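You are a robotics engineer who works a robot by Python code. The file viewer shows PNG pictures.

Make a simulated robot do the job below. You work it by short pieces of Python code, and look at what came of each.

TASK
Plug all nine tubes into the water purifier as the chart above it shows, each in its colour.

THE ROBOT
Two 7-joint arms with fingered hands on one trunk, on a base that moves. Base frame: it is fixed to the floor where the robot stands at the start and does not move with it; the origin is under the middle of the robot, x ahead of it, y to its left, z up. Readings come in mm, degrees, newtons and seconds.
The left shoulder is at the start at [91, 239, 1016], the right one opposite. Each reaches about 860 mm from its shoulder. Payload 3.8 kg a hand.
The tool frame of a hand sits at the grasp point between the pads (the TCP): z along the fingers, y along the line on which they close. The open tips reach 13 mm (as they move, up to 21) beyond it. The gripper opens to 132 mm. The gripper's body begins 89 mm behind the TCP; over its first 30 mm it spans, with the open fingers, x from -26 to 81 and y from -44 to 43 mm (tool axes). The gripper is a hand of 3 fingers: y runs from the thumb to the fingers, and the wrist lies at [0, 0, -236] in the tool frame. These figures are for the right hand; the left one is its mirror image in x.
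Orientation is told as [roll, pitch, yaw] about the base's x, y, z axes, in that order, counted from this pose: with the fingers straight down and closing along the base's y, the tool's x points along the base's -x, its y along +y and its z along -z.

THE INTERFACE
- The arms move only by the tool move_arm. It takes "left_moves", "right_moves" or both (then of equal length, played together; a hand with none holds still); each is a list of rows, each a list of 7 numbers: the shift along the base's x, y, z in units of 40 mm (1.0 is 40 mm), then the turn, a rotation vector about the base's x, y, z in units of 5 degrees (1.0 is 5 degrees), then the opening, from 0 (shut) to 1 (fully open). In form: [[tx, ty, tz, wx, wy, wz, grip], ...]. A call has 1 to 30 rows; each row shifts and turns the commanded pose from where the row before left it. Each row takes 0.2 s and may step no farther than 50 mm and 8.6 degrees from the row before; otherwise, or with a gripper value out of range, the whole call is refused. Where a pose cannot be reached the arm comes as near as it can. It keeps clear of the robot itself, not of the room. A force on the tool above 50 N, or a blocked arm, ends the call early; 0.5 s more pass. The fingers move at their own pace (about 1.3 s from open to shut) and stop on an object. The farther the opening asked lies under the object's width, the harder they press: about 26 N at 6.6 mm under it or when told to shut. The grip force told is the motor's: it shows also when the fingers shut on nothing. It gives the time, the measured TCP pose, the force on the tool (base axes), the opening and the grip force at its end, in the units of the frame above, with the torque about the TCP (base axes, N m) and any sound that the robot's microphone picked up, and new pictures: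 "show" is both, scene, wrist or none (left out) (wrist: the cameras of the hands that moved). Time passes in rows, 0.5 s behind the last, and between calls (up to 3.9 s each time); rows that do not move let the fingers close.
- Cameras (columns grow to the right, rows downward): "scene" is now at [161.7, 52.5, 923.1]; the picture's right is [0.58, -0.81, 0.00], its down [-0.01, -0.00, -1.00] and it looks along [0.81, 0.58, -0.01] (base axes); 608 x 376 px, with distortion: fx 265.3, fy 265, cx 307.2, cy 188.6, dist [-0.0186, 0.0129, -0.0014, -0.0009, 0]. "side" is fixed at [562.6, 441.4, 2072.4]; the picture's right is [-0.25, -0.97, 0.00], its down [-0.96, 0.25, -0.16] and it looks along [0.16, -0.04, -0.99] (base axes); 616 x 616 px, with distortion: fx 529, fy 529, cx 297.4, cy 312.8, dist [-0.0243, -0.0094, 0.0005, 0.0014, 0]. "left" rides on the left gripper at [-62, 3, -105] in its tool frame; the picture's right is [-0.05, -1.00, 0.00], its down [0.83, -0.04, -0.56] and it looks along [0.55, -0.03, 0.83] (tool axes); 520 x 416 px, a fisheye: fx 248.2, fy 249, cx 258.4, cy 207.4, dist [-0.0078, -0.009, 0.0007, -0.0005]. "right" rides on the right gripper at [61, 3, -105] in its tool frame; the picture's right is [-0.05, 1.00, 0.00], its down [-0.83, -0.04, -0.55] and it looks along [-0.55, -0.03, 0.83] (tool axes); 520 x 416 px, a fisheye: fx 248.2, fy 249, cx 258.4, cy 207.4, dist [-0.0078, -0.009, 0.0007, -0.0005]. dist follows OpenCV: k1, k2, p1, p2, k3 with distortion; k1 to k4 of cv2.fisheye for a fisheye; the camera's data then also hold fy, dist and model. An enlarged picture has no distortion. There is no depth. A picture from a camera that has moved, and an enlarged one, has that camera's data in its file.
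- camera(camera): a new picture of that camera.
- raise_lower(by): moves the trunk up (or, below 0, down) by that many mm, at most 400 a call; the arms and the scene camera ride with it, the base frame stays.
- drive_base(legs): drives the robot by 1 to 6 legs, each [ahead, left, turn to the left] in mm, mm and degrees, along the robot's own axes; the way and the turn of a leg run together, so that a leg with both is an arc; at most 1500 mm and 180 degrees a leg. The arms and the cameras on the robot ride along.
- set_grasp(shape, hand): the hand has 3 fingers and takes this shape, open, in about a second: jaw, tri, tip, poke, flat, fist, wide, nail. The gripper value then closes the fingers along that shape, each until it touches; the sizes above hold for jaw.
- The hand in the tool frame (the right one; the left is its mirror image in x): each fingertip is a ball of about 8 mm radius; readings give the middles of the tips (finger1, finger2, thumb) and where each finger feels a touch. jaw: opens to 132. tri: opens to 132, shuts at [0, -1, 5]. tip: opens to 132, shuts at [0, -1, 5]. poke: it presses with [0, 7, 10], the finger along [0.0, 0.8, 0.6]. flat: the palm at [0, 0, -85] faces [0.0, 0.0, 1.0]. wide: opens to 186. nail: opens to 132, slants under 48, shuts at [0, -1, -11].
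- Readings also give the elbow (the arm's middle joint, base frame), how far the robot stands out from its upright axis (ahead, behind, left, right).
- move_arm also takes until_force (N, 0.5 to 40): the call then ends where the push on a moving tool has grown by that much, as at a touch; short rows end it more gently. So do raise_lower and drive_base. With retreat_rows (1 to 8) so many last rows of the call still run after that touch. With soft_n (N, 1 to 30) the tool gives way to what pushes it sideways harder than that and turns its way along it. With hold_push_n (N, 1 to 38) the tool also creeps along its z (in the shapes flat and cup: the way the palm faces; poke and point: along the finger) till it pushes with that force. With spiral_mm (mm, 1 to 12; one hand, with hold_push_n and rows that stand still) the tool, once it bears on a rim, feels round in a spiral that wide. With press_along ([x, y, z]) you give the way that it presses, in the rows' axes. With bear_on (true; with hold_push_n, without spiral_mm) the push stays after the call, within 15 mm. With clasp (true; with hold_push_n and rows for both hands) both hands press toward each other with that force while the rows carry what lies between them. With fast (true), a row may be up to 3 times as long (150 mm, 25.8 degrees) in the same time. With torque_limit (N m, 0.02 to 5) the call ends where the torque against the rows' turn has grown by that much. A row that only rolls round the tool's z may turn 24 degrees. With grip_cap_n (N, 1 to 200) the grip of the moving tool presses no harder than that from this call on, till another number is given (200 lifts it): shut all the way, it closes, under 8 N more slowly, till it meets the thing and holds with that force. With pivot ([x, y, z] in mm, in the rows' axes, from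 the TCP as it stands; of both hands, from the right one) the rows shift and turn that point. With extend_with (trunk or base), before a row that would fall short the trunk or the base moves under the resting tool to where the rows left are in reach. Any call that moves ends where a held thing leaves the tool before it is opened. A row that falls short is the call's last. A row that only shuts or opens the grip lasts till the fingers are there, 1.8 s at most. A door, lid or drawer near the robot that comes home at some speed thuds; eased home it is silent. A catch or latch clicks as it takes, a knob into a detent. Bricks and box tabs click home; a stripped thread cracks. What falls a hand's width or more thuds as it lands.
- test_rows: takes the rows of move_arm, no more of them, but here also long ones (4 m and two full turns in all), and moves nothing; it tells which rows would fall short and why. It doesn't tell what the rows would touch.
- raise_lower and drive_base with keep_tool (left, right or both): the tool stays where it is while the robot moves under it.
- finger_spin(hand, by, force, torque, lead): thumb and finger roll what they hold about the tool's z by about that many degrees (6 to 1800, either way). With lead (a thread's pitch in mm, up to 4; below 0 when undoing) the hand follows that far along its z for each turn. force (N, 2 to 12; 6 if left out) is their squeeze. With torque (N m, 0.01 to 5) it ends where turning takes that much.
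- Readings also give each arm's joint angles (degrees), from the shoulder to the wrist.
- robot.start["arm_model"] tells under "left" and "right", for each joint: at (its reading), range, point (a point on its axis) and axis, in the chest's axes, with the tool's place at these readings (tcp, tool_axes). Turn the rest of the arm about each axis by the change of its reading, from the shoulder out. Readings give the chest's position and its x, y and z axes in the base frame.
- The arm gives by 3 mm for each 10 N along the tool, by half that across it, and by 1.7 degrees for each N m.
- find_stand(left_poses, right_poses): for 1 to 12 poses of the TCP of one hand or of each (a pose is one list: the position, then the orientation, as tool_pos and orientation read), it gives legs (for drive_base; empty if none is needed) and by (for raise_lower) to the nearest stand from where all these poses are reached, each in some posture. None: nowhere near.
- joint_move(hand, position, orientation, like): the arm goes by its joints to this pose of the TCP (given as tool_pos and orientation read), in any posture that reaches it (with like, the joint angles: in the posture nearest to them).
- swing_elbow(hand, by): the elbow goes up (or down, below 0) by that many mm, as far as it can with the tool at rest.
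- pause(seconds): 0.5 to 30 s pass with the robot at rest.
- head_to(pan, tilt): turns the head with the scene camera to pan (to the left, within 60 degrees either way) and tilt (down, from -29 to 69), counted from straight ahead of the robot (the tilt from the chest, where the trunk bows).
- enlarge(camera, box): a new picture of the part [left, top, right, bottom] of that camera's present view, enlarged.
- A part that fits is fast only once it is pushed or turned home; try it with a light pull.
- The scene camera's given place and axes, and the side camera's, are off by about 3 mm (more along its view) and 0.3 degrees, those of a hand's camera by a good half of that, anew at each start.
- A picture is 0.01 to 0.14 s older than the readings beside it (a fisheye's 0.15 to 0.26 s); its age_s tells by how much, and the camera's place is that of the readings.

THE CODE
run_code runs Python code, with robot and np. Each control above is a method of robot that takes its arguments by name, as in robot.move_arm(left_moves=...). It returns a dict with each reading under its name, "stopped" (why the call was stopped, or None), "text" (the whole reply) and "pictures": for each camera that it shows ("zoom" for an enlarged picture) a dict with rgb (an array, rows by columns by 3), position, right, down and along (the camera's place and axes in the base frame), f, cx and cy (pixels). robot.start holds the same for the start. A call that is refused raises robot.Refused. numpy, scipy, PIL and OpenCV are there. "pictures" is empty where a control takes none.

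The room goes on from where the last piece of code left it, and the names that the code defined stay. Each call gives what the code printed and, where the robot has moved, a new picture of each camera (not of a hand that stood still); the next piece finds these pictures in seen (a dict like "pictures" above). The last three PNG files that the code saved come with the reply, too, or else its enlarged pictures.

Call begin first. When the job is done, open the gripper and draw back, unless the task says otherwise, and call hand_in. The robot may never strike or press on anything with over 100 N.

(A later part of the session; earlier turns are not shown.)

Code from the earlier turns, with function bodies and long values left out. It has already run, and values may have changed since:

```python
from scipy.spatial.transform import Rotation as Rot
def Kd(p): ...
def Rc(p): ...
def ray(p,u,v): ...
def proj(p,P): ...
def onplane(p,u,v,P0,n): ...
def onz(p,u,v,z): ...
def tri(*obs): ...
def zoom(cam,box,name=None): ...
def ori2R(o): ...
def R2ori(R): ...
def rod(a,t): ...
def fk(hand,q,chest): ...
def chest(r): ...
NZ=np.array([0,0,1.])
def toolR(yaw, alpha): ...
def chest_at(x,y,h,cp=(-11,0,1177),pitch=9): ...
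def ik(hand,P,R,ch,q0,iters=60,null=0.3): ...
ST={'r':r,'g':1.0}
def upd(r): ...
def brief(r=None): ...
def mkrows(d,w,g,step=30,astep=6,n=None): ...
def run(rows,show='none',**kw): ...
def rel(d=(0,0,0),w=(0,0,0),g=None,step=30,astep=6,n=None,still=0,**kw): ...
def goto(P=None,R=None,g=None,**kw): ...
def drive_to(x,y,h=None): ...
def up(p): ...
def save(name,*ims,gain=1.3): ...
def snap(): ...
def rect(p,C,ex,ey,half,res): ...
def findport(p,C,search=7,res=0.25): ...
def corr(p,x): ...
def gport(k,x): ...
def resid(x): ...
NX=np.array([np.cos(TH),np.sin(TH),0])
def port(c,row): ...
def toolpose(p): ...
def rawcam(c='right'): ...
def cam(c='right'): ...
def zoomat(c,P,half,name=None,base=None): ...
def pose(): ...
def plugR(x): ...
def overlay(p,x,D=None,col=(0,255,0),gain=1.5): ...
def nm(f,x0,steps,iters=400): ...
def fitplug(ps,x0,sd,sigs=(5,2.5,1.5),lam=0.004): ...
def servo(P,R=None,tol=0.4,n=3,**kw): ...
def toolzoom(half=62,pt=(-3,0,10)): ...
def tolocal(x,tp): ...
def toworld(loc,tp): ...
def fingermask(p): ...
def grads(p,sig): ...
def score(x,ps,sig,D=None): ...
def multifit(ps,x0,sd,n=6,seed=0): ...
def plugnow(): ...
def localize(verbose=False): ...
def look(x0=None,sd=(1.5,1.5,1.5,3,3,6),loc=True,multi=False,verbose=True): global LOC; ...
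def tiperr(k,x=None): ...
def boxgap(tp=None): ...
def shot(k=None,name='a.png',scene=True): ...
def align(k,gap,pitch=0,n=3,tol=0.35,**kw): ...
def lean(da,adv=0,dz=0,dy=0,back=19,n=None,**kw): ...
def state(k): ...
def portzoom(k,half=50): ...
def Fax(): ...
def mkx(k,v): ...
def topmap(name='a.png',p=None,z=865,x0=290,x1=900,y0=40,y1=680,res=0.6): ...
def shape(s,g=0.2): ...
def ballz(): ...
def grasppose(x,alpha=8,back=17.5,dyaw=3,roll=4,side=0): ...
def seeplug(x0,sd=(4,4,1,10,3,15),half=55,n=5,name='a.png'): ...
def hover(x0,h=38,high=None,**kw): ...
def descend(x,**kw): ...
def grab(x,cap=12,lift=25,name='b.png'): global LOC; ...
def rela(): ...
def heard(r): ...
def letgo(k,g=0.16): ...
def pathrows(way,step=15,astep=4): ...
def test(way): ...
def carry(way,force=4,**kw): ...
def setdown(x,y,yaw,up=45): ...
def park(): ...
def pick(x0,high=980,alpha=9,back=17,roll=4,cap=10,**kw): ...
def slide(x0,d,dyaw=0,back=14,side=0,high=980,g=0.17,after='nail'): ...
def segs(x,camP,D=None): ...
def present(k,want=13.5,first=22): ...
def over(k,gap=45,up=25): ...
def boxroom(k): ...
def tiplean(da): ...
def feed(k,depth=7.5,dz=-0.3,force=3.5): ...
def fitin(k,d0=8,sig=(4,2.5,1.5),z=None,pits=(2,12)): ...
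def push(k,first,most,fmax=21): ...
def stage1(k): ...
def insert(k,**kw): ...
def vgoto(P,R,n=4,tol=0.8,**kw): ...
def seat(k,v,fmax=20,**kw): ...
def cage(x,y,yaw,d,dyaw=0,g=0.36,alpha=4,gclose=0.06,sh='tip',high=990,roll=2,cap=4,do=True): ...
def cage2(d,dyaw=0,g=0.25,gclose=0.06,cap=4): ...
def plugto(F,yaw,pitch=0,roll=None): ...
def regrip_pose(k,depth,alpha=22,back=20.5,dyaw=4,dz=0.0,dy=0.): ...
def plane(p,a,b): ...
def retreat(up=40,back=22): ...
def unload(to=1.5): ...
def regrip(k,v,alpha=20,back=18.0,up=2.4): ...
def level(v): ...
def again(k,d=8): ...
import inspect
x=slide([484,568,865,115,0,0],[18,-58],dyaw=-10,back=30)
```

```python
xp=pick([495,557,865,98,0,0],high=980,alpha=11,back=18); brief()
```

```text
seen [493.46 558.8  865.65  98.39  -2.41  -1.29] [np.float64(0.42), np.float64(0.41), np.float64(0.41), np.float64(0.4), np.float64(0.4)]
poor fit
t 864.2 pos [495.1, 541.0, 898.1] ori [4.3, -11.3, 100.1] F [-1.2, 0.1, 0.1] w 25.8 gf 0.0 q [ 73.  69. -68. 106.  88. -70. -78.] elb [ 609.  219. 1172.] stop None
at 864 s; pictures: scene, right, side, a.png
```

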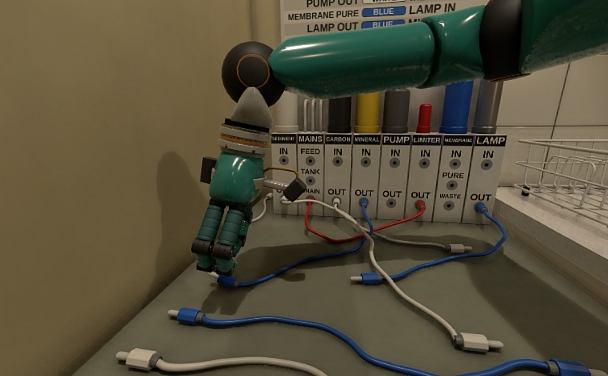

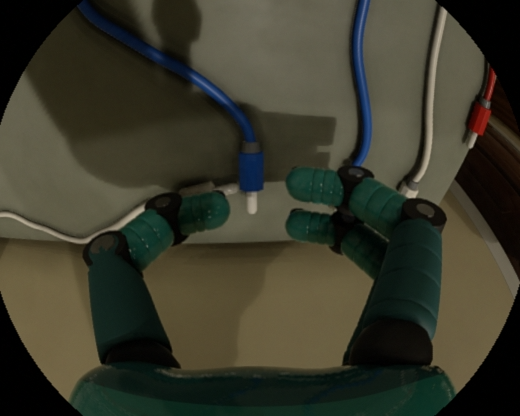

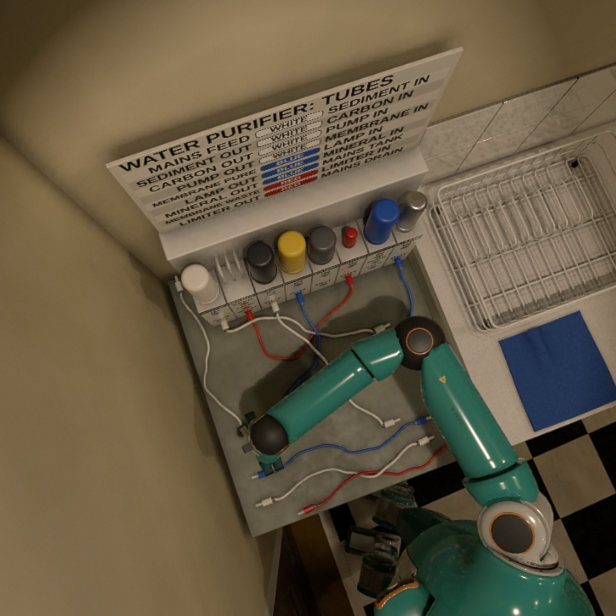

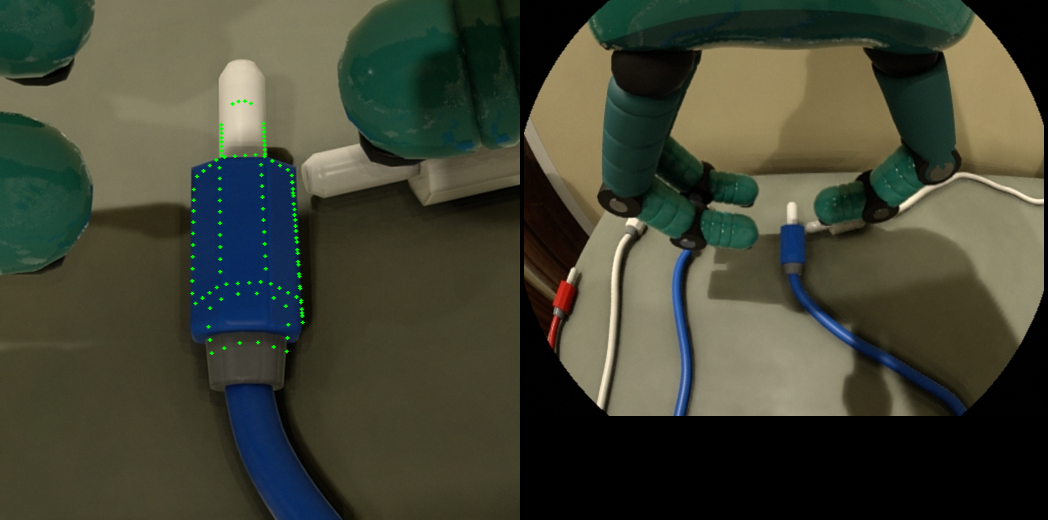

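```python
z=ST['z']; zs=zoomat('scene',[495,550,870],45)
best=[]
for pit in (10,20,30):
    x0=np.array([494,555,865+20*np.sin(np.radians(pit)),98,pit,0.]); x,s=fitplug([z],x0,(3,4,4,4,8,15),sigs=(6,4,2.5,1.5)); best.append((s,x)); print(x,s)
x=max(best,key=lambda t:t[0])[1]
save('a.png',overlay(z,x,gain=1.6)[::-1,::-1],overlay(zs,x,gain=1.6),gain=1)
```

```text
[494.21 555.6  872.76  96.58  22.67  -0.02] 0.6581735888975184
[494.22 555.59 872.76  96.34  23.03   0.53] 0.6591136467345771
[494.18 555.18 873.22  96.48  22.32   6.47] 0.6620618797478326
at 864 s; pictures: a.png
```

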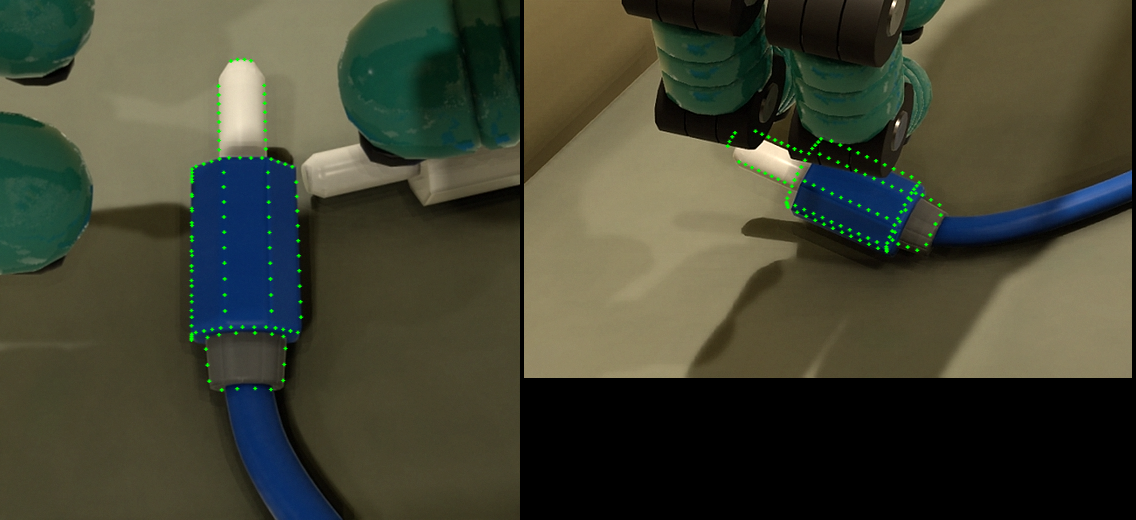

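```python
r=rel(g=0.0,grip_cap_n=4,still=1); print(r['right_fingertips'])
P,R=pose(); tips=np.array(r['right_fingertips']); 
print([P+R@t for t in tips] if abs(tips).max()<200 else tips)
brief()
```

```text
[[12.4, 3.1, -10.5], [-12.2, 3.0, -11.0], [-0.4, -7.6, -11.5]]
[array([495.31, 525.87, 905.45]), array([491.25, 549.56, 910.74]), array([503.7 , 540.07, 908.15])]
t 866.1 pos [495.0, 541.2, 898.1] ori [4.3, -11.3, 100.0] F [0.07, 0.12, -0.08] w 0.0 gf 3.7 q [ 73.  69. -68. 106.  88. -70. -78.] elb [ 609.  219. 1172.] stop None
at 866 s; pictures: scene, right, side
```

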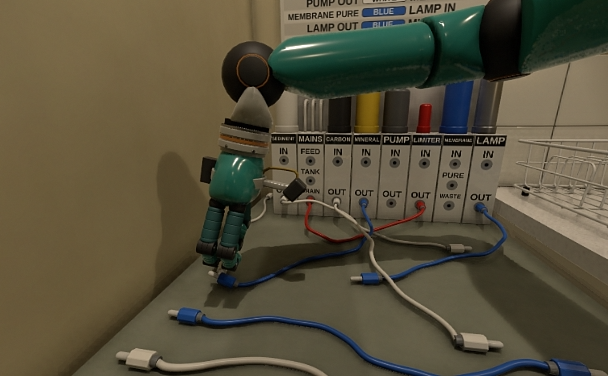

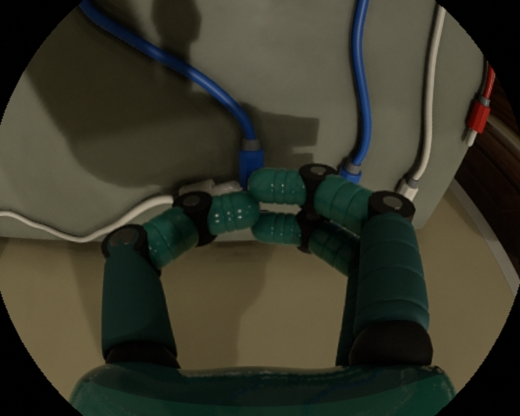

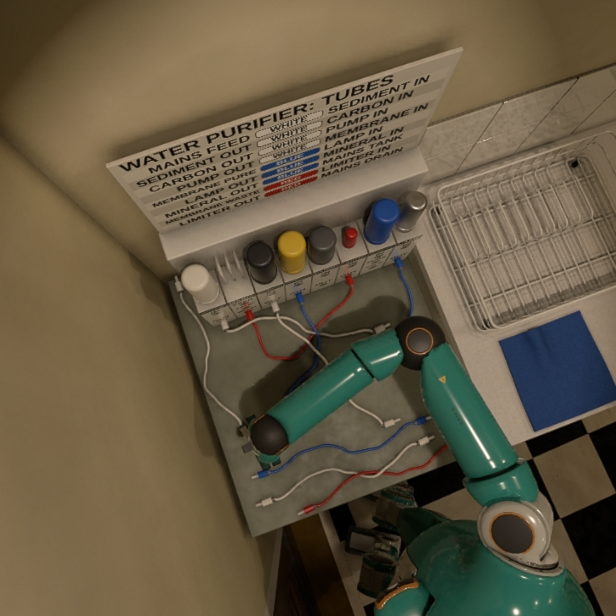

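```python
rel([4.5,3,-12],step=8)
r=rel([0,0,-20],n=14,until_force=2); print(pose()[0],r.get('right_touch'))
rel([0,0,30],step=10); rel(g=0.19,still=1); rel([-4.5,-3,0],still=1)
x=seeplug([494,556,867,97,5,0],sd=(3,4,3,6,10,15))
```

```text
STOPPED stopped in row 13 (right hand): the force on the tool changed by as much as was asked; the commanded pose now lies on the row's line, as far along as the tool got
[500.73 542.96 871.32] None
seen [491.54 553.9  871.53  96.98  22.47   7.44] [np.float64(0.64), np.float64(0.64), np.float64(0.63), np.float64(0.63), np.float64(0.27)]
at 873 s; pictures: scene, right, side, a.png
```

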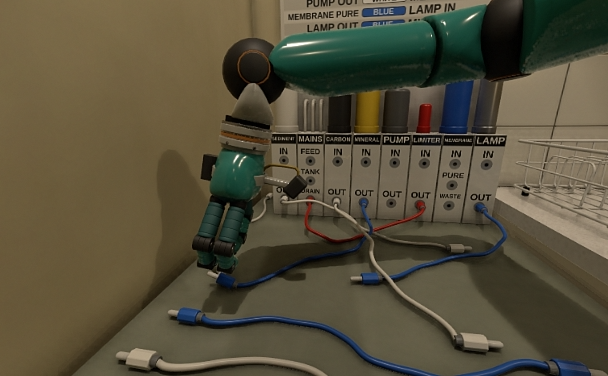

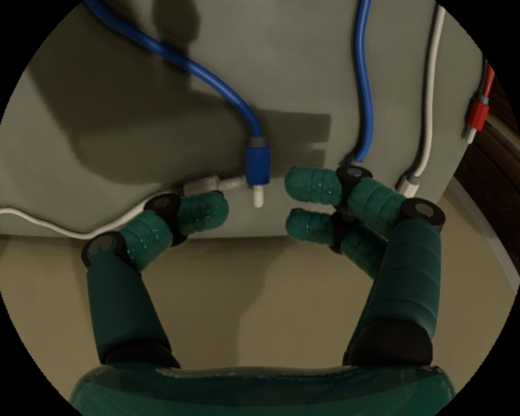

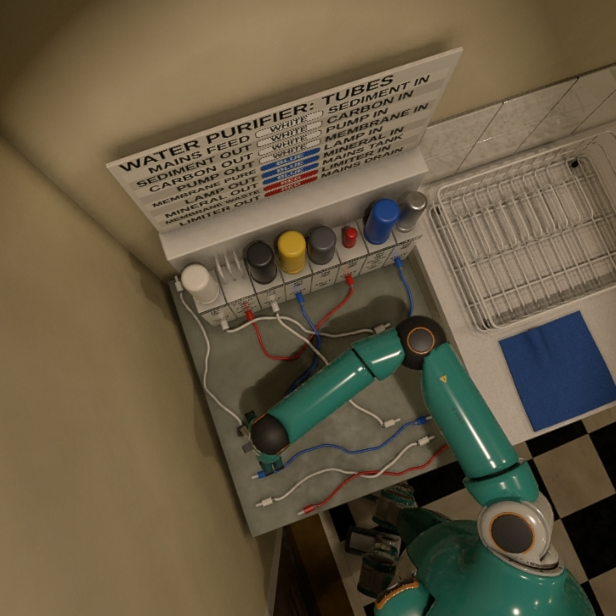

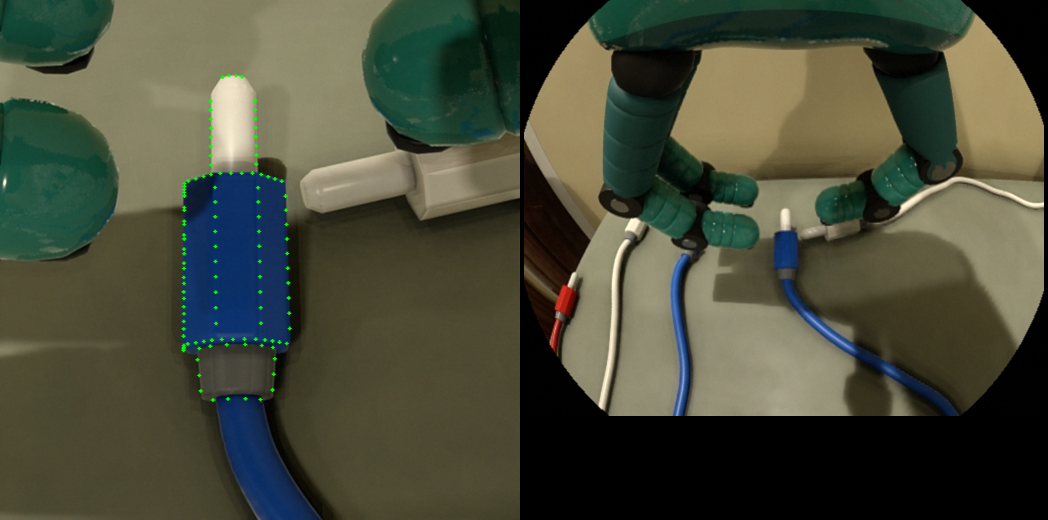

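```python
x=ST['x'].copy(); print(x)
xf=x.copy(); xf[:2]+=plugR(x)[:2,0]/np.linalg.norm(plugR(x)[:2,0])*1.3; xf[2]=865; xf[4]=0
P,R=grasppose(xf,alpha=11,back=17); servo(P+NZ*16,R,n=2,tol=0.8)
x=seeplug(x,(1.5,1.5,1.5,4,4,8),n=2,name=None)
xf=x.copy(); xf[:2]+=plugR(x)[:2,0]/np.linalg.norm(plugR(x)[:2,0])*1.3; xf[2]=865; xf[4]=0
P,R=grasppose(xf,alpha=11,back=17); p,Rr=ST['tp']
r=rel(P+NZ*5-p,np.degrees(Rot.from_matrix(R@Rr.T).as_rotvec()),step=4,until_force=3)
if not r['stopped']: r=rel([0,0,-10],n=8,until_force=2.5)
print('down: off',pose()[0]-P,r.get('right_touch'))
grab(x,cap=10,lift=15); brief()
```

```text
[491.54 553.9  871.53  96.98  22.47   7.44]
seen [494.64 554.48 871.01  96.83  21.36   4.63] [np.float64(0.65), np.float64(0.65)]
STOPPED stopped in row 7 (right hand): the force on the tool changed by as much as was asked; the commanded pose now lies on the row's line, as far along as the tool got
down: off [-0.91  0.18  0.68] [None, None, [5.3, -17.9, -2.3]]
w 9.7 gf 10.5 [[12.3, 11.0, -12.2], [-11.8, 12.0, -11.8], [-0.1, -14.2, -12.7]] [[12.1, 5.8, -9.3], [-11.1, 6.1, -11.7], [-1.7, -8.1, -11.7]]
plug [492.37 556.7  871.89  94.78  20.43   1.65] score 0.59 loc [-17.27  -0.84 -10.54] rel alpha -9.9 rel yaw -3.4
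w 9.3 [[11.3, 5.1, -9.8], [-11.1, 6.2, -9.9], [-1.2, -8.2, -11.7]] None
plug [494.12 555.38 886.07  94.54  20.08   6.59] score 0.57 loc [-17.13  -0.9  -10.3 ] rel alpha -9.5 rel yaw -3.6
t 878.8 pos [495.3, 543.0, 871.6] ori [4.0, -11.0, 99.1] F [0.8, -0.7, -0.1] w 9.3 gf 10.0 q [ 71.  67. -68. 104.  85. -69. -77.] elb [ 608.  220. 1154.] stop None
   > right_touch: [[11.3, 5.1, -9.8], [-11.1, 6.2, -9.9], [-1.2, -8.2, -11.7]]
at 879 s; pictures: scene, right, side, b.png
```

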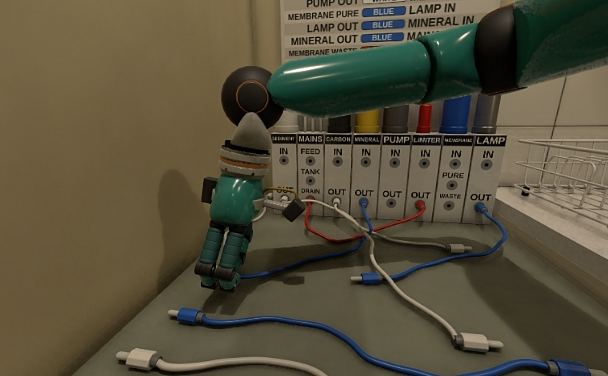

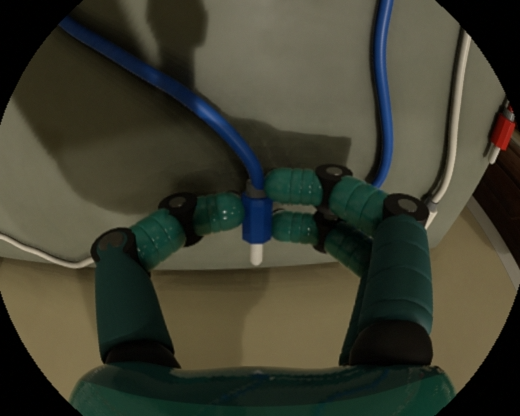

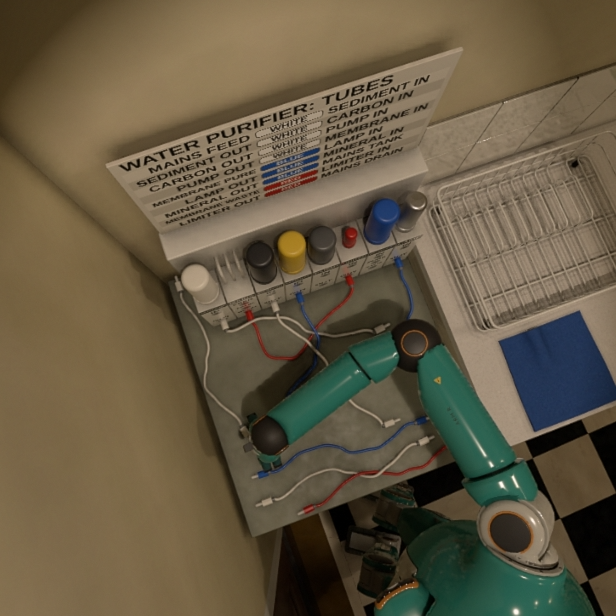

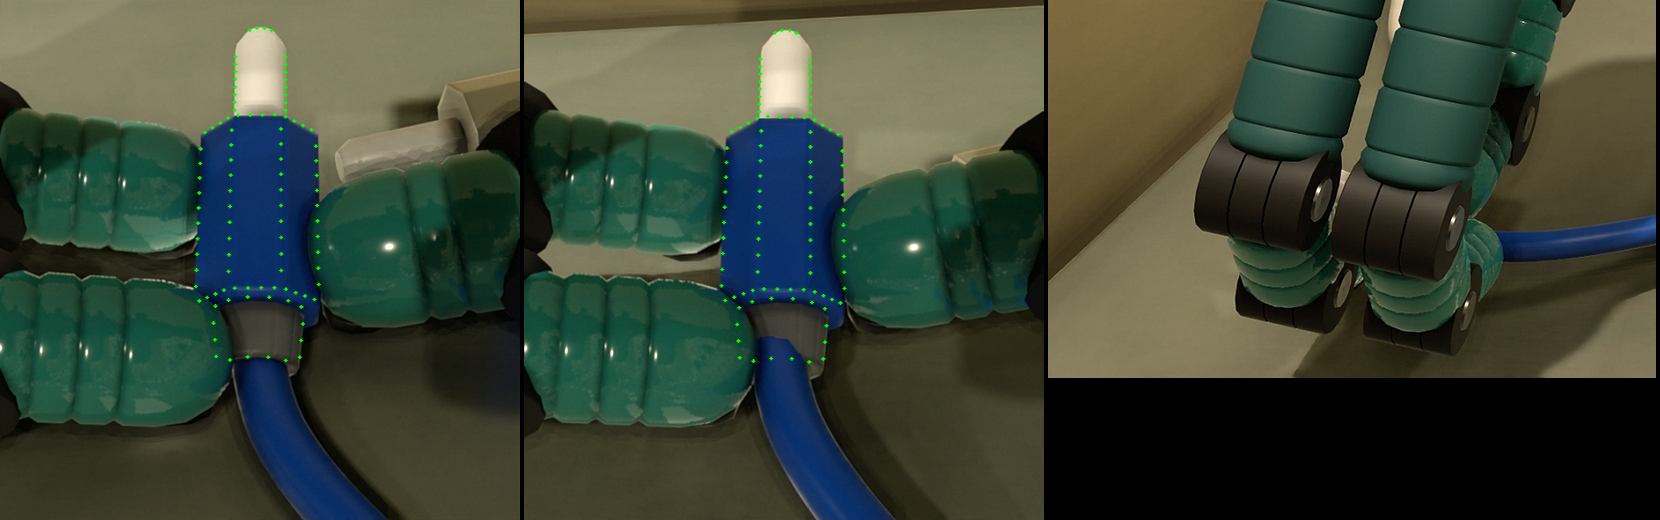

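```python
rel([0,0,10],n=2)
rel([3,-42,0],[0,0,22],step=8,astep=4)
P,R=pose(); R2=toolR(121,-3); ax=np.array([np.cos(np.radians(121)),np.sin(np.radians(121)),0]); R2=Rot.from_rotvec(ax*np.radians(7)).as_matrix()@R2
goto(None,R2,astep=4)
r=rel([0,0,-30],n=15,until_force=2); print(pose()[0],r.get('right_touch'),plugnow()); x0=plugnow()
rel(g=0.19,still=1); rel([0,0,38],step=15,still=1)
x0=np.array(list(x0)+[0]*(6-len(x0))); x0[2]=867; x0[4]=8
x=seeplug(x0,sd=(5,5,3,8,12,20))
```

```text
STOPPED stopped in row 14 (right hand): the force on the tool changed by as much as was asked; the commanded pose now lies on the row's line, as far along as the tool got
[496.9  499.39 857.67] [[10.7, 4.9, -10.6], [-10.5, 5.8, -10.7], [0.0, -9.1, -12.1]] [489.59 515.61 866.83 116.67   5.88   8.94]
seen [487.55 517.13 869.48 116.46  13.18   9.93] [np.float64(0.26), np.float64(0.26), np.float64(0.26), np.float64(0.25), np.float64(0.23)]
at 888 s; pictures: scene, right, side, a.png
```

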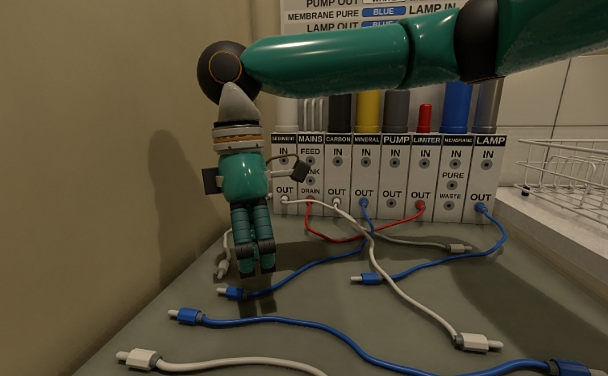

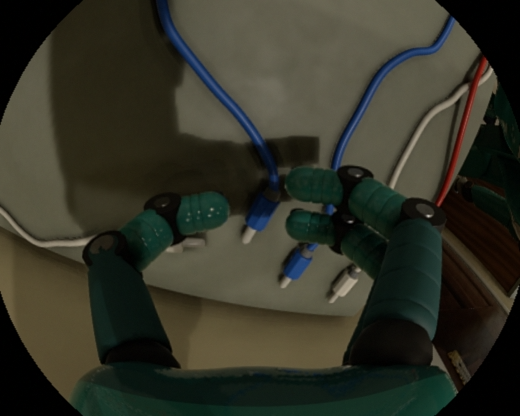

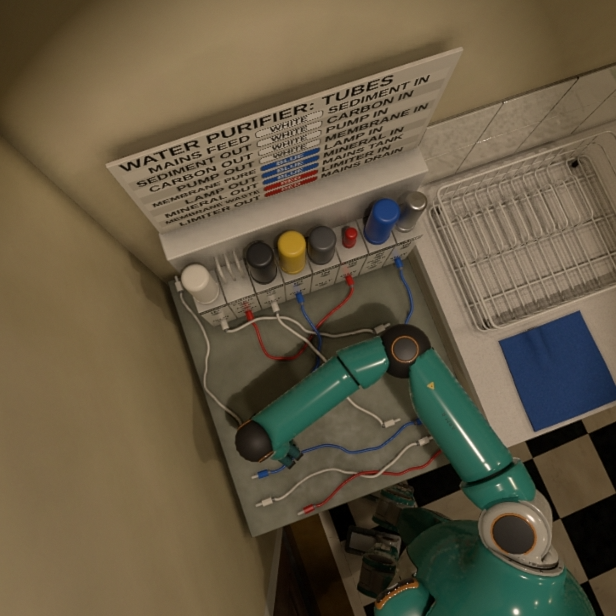

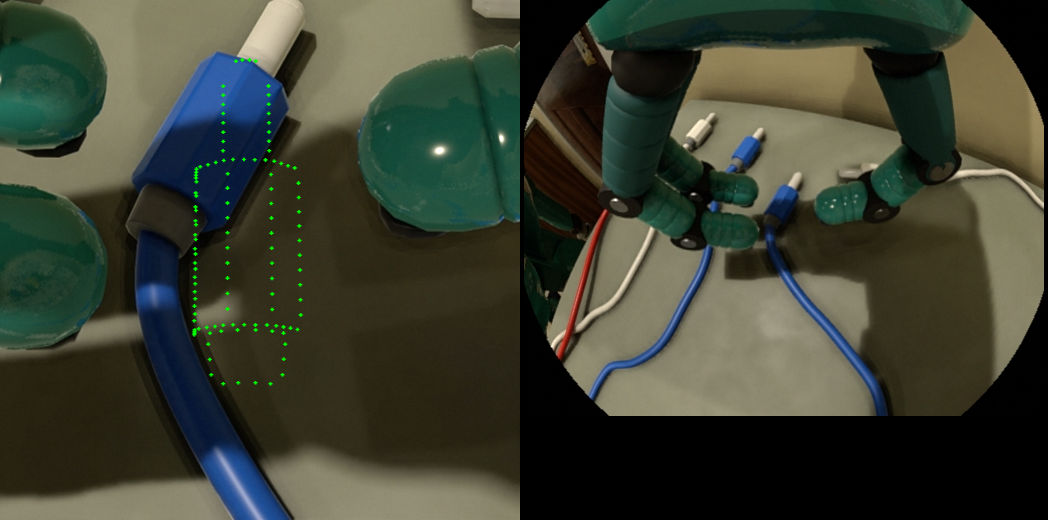

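```python
x=seeplug([481,535,865,90,0,0],sd=(6,6,1.5,10,6,20),n=6)
```

```text
seen [478.98 532.11 865.82  90.87   0.38 -10.18] [np.float64(0.67), np.float64(0.67), np.float64(0.67), np.float64(0.67), np.float64(0.59), np.float64(0.56)]
at 888 s; pictures: a.png
```

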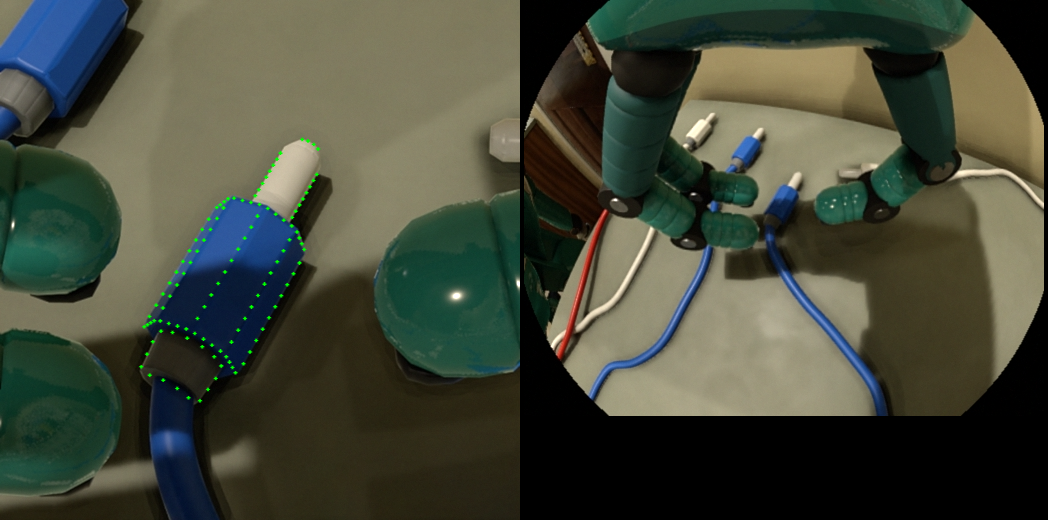

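```python
xp=pick([479.5,532,865,91,0,-10],high=None,alpha=11,back=18,roll=6); brief()
```

```text
seen [478.79 532.89 864.64  91.07   0.51  -9.87] [np.float64(0.67), np.float64(0.67), np.float64(0.67), np.float64(0.67), np.float64(0.67)]
seen [477.54 532.94 864.74  91.05   1.18  -5.71] [np.float64(0.66), np.float64(0.66)]
STOPPED stopped in row 7 (right hand): the force on the tool changed by as much as was asked; the commanded pose now lies on the row's line, as far along as the tool got
down: off [0.51 0.01 0.47] [None, None, [4.8, -23.6, -4.5]]
w 8.1 gf 9.8 [[11.9, 10.2, -11.6], [-12.3, 11.3, -11.5], [-0.7, -13.4, -13.1]] [[10.2, 4.1, -11.0], [-10.8, 4.6, -9.6], [0.0, -8.0, -10.8]]
plug [477.32 534.95 865.28  90.69   1.25  -9.87] score 0.57 loc [-17.9   -1.88  -1.89] rel alpha 9.8 rel yaw -3.2
w 7.5 [[10.3, 4.5, -11.2], [-11.2, 4.9, -8.1], [-0.4, -9.0, -10.1]] None
plug [476.87 535.03 886.85  90.41   0.94  -7.3 ] score 0.56 loc [-17.8   -1.83  -1.13] rel alpha 10.0 rel yaw -3.5
t 897.6 pos [474.9, 519.2, 883.5] ori [6.2, -11.4, 92.7] F [-0.3, 0.0, -0.1] w 7.5 gf 9.3 q [ 68.  70. -66. 112.  84. -69. -67.] elb [ 613.  196. 1160.] stop None
   > right_touch: [[10.3, 4.5, -11.2], [-11.2, 4.9, -8.1], [-0.4, -9.0, -10.1]]
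at 898 s; pictures: scene, right, side, a.png, b.png
```

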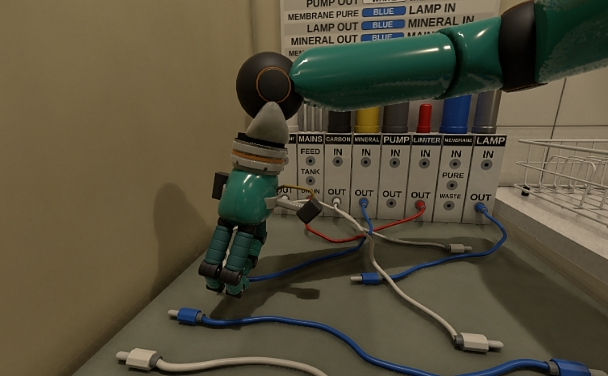

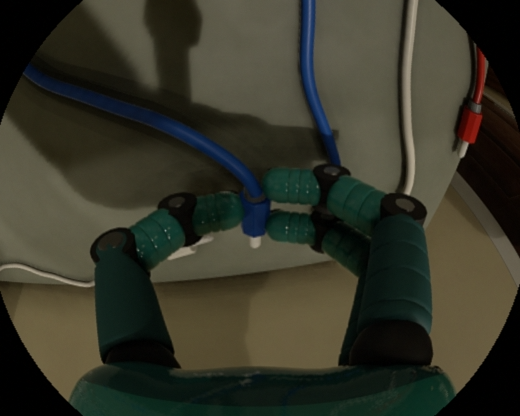

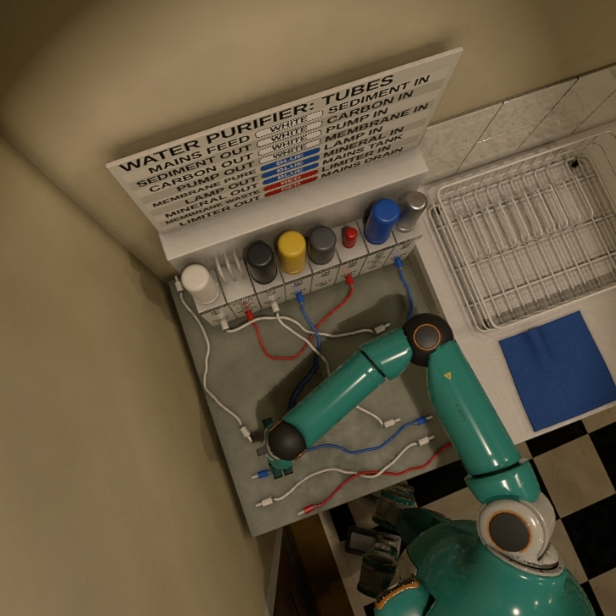

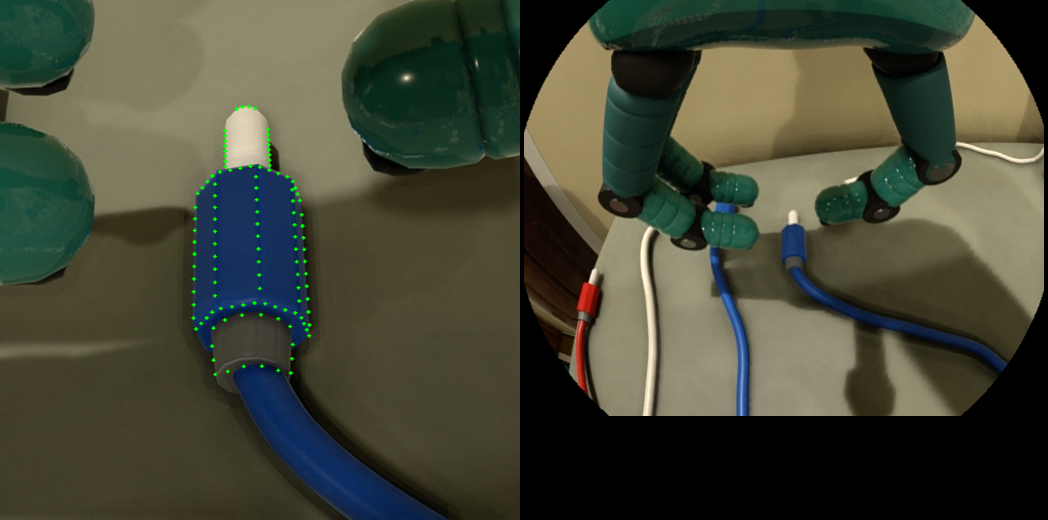

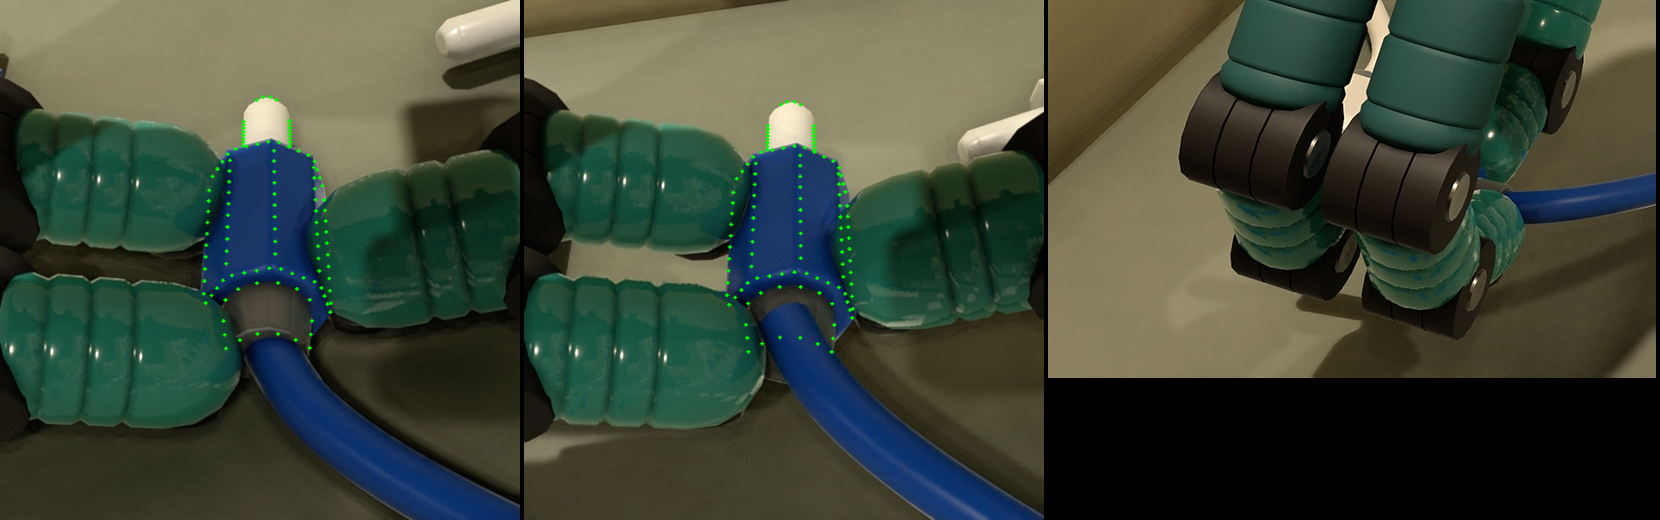

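```python
k=(1,1)
carry([[490,530,940,85],[560,525,960,50],[660,505,965,15],over(k,gap=45,up=20)])
present(k,want=11)
```

```text
carried to [738.91 491.52 963.16   5.94  -0.07 -13.69] w 7.5 q [ 77.  75. -65.  80.  84. -85. -17.] None
tip [-23.01   1.17   0.66] yaw,pitch [5.38 0.08] box 26.4 F [0.0, -0.3, -0.4]
tip [-6.27 -0.42 -0.92] yaw,pitch [ 5.47 -0.33] box 9.6 F [-0.7, 0.5, -0.9]
tip [-1.   -0.29  0.23] yaw,pitch [5.35 0.93] box 7.1 F [-0.9, 0.3, -0.4]
tip [-0.82  0.29  0.73] yaw,pitch [5.4 1.3] box 7.5 F [-0.1, -1.0, -0.3]
rel 10.2 [-18.3   -2.    -0.51] 7.5 score 0.61
at 912 s; pictures: scene, right, side, a.png
```

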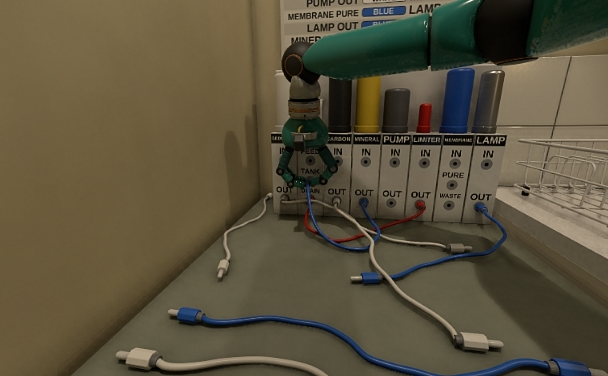

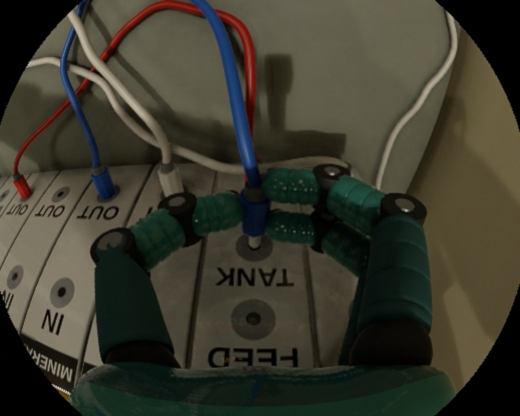

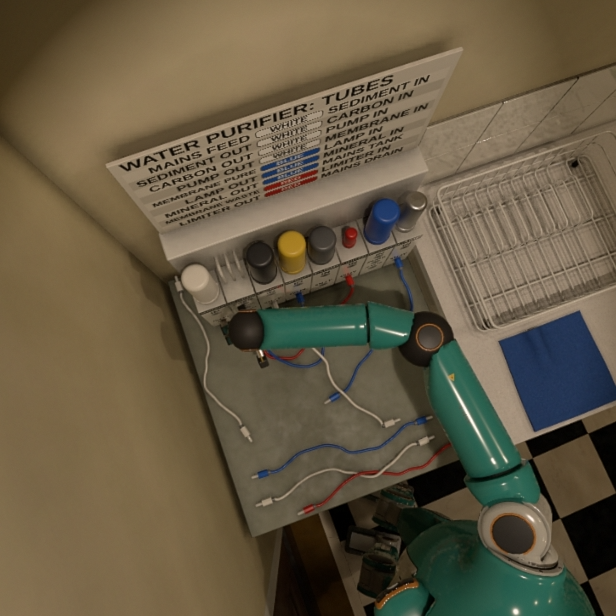

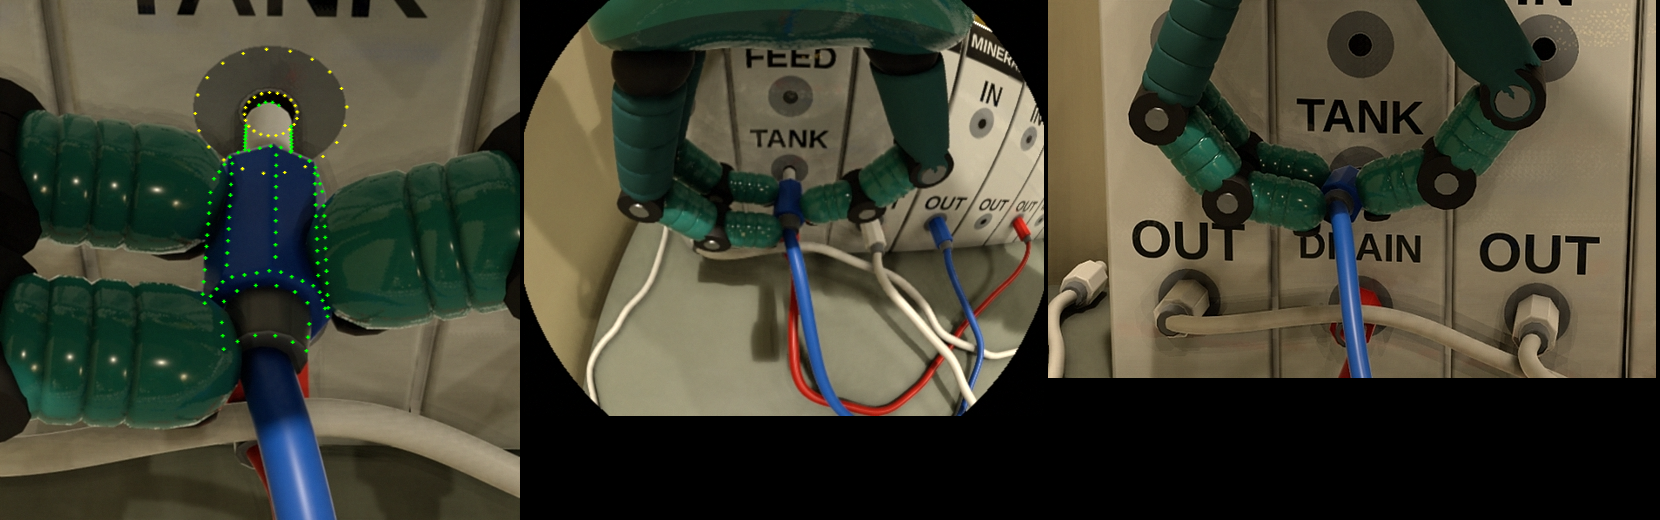

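```python
r=feed(k,depth=10,force=4); shot(k)
```

```text
tip [ 8.25  0.16 -0.97] yaw,pitch [4.18 2.88] box -1.8 rel a 8.4 loc [-18.39  -2.36  -0.62] F [-1.69 -1.15 -0.68] w 7.3 gf 10.0 []
at 915 s; pictures: scene, right, side, a.png
```

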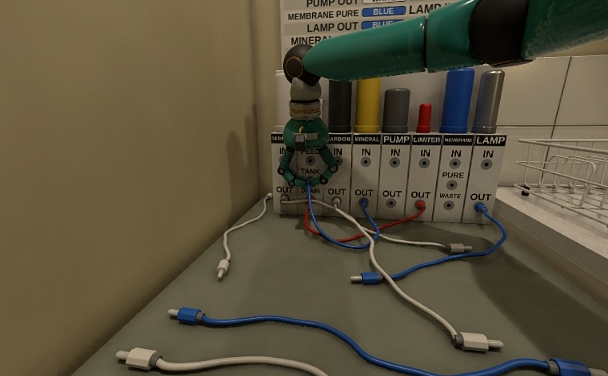

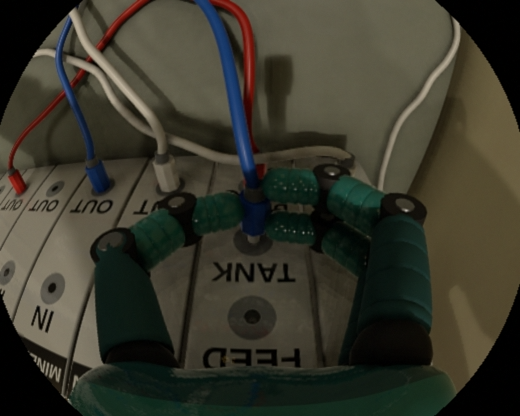

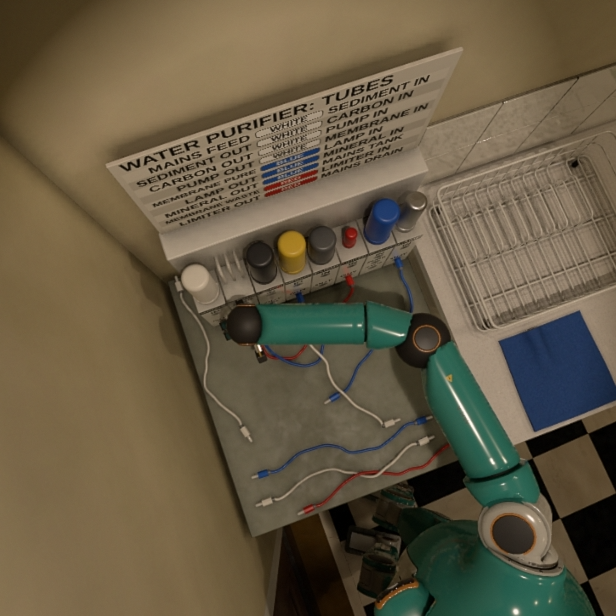

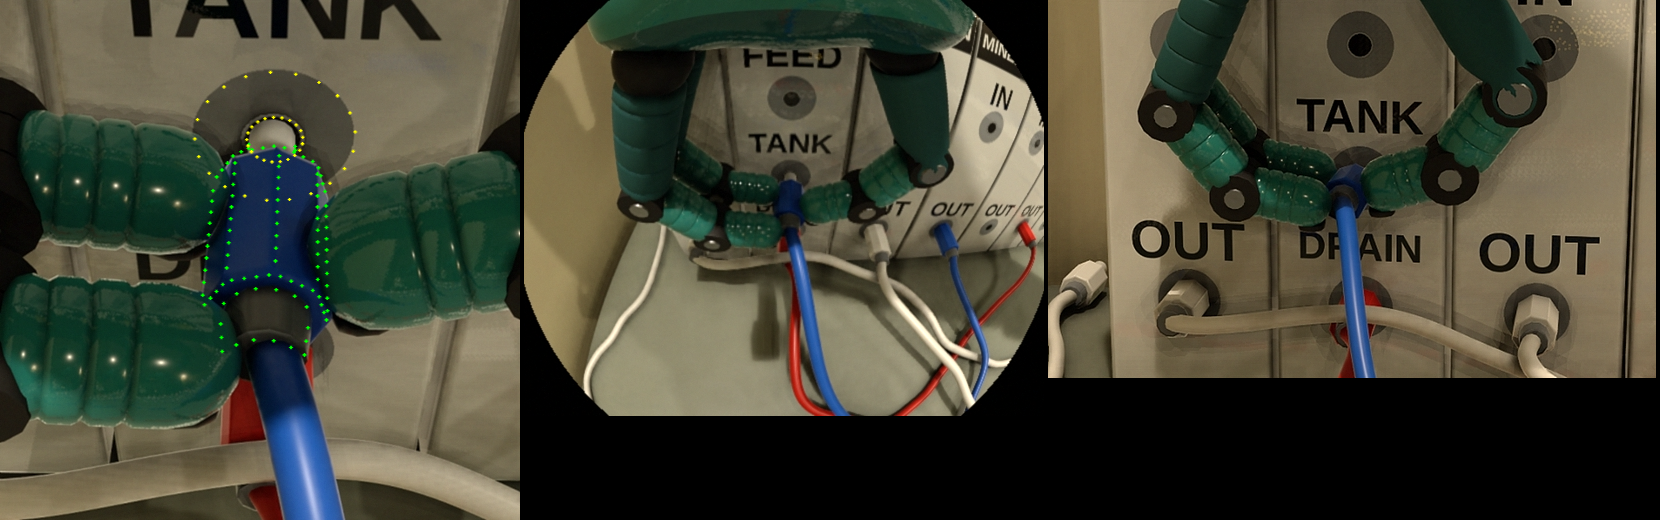

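```python
r=rel(NX*4+NZ*0.6,n=4,still=2,until_force=5); state(k); shot(k)
```

```text
tip [12.42  0.03 -0.98] yaw,pitch [3.5  2.75] box -5.7 rel a 8.7 loc [-18.26  -2.22  -0.05] F [-3.49 -0.33  0.22] w 7.0 gf 10.2 []
at 917 s; pictures: scene, right, side, a.png
```

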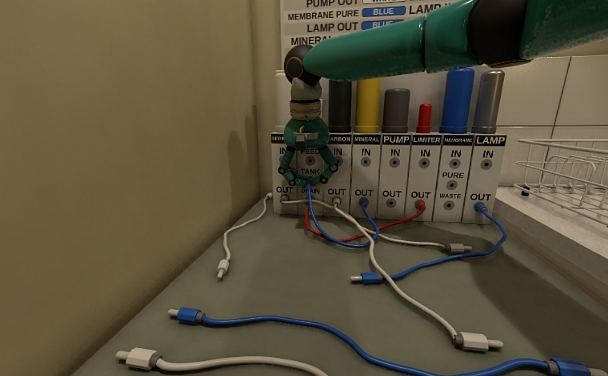

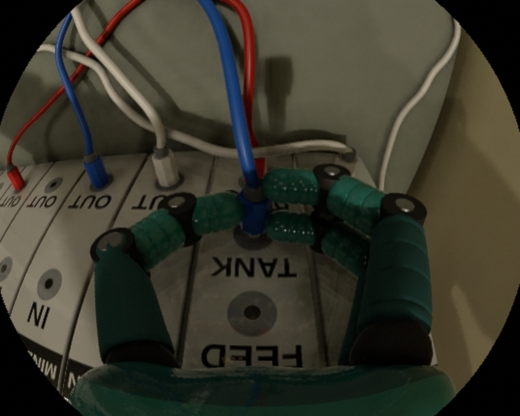

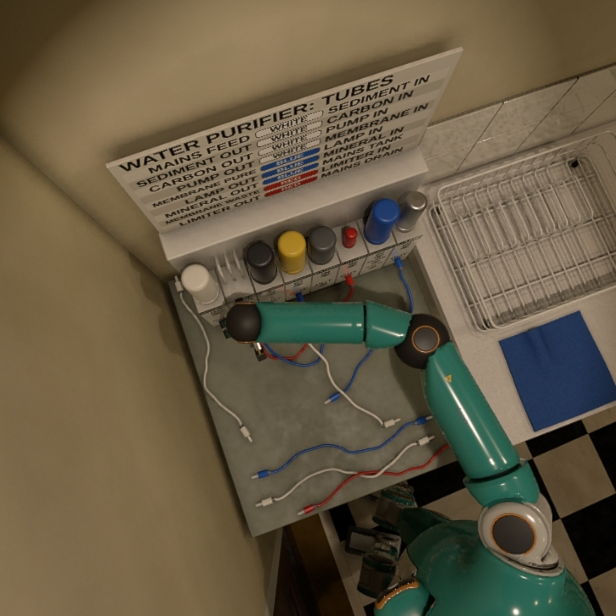

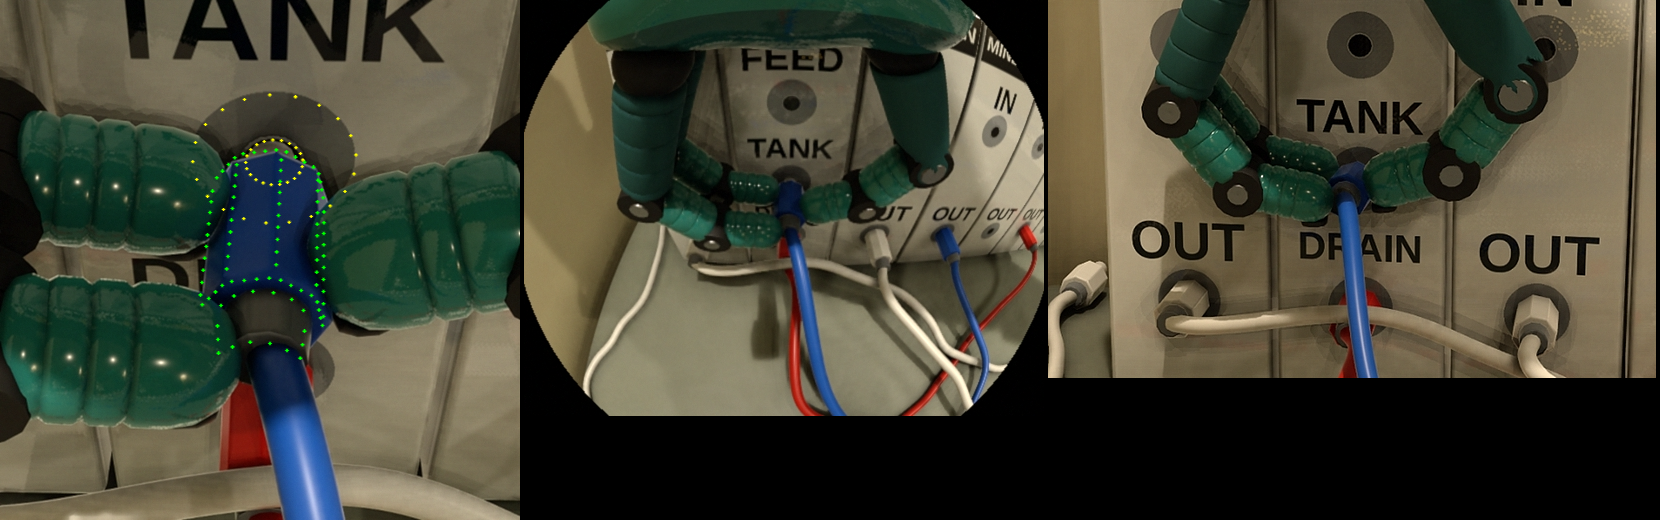

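```python
v,s=letgo(k); shot(k,'a.png')
if v[0]>6 and s>0.42: ok=seat(k,v); print(ok)
```

```text
free in port: depth,yaw,pitch,roll,dy,dz [ 8.71  1.93  1.92 25.61  0.52  0.18] 0.62
regrip err [ 0.11 -0.36  1.18]
w 8.4 [[9.5, 6.1, -13.2], [-9.8, 6.1, -10.7], [-0.5, -7.9, -12.3]]
gripped [10.01  1.49  1.58 28.1   0.45 -0.02] 0.55
level [ 0.15 -1.54  0.41] [1.81 1.46 0.43]
9.2 [-12.04  -0.18  -0.24] []
10.7 [-14.2   -0.61   0.06] []
12.2 [-14.34  -2.21  -0.23] []
13.7 [-16.42  -3.11  -0.2 ] []
15.2 [-16.3   -2.94   0.5 ] []
16.7 [-16.14  -1.65   0.08] ['heard: snap']
pull [1.97 0.93 0.08] []
pull [3.81 1.27 0.09] []
final [ 16.57   4.22  -1.9  -17.47   0.24   0.17] 0.66
True
at 936 s; pictures: scene, right, side, a.png, b.png
```

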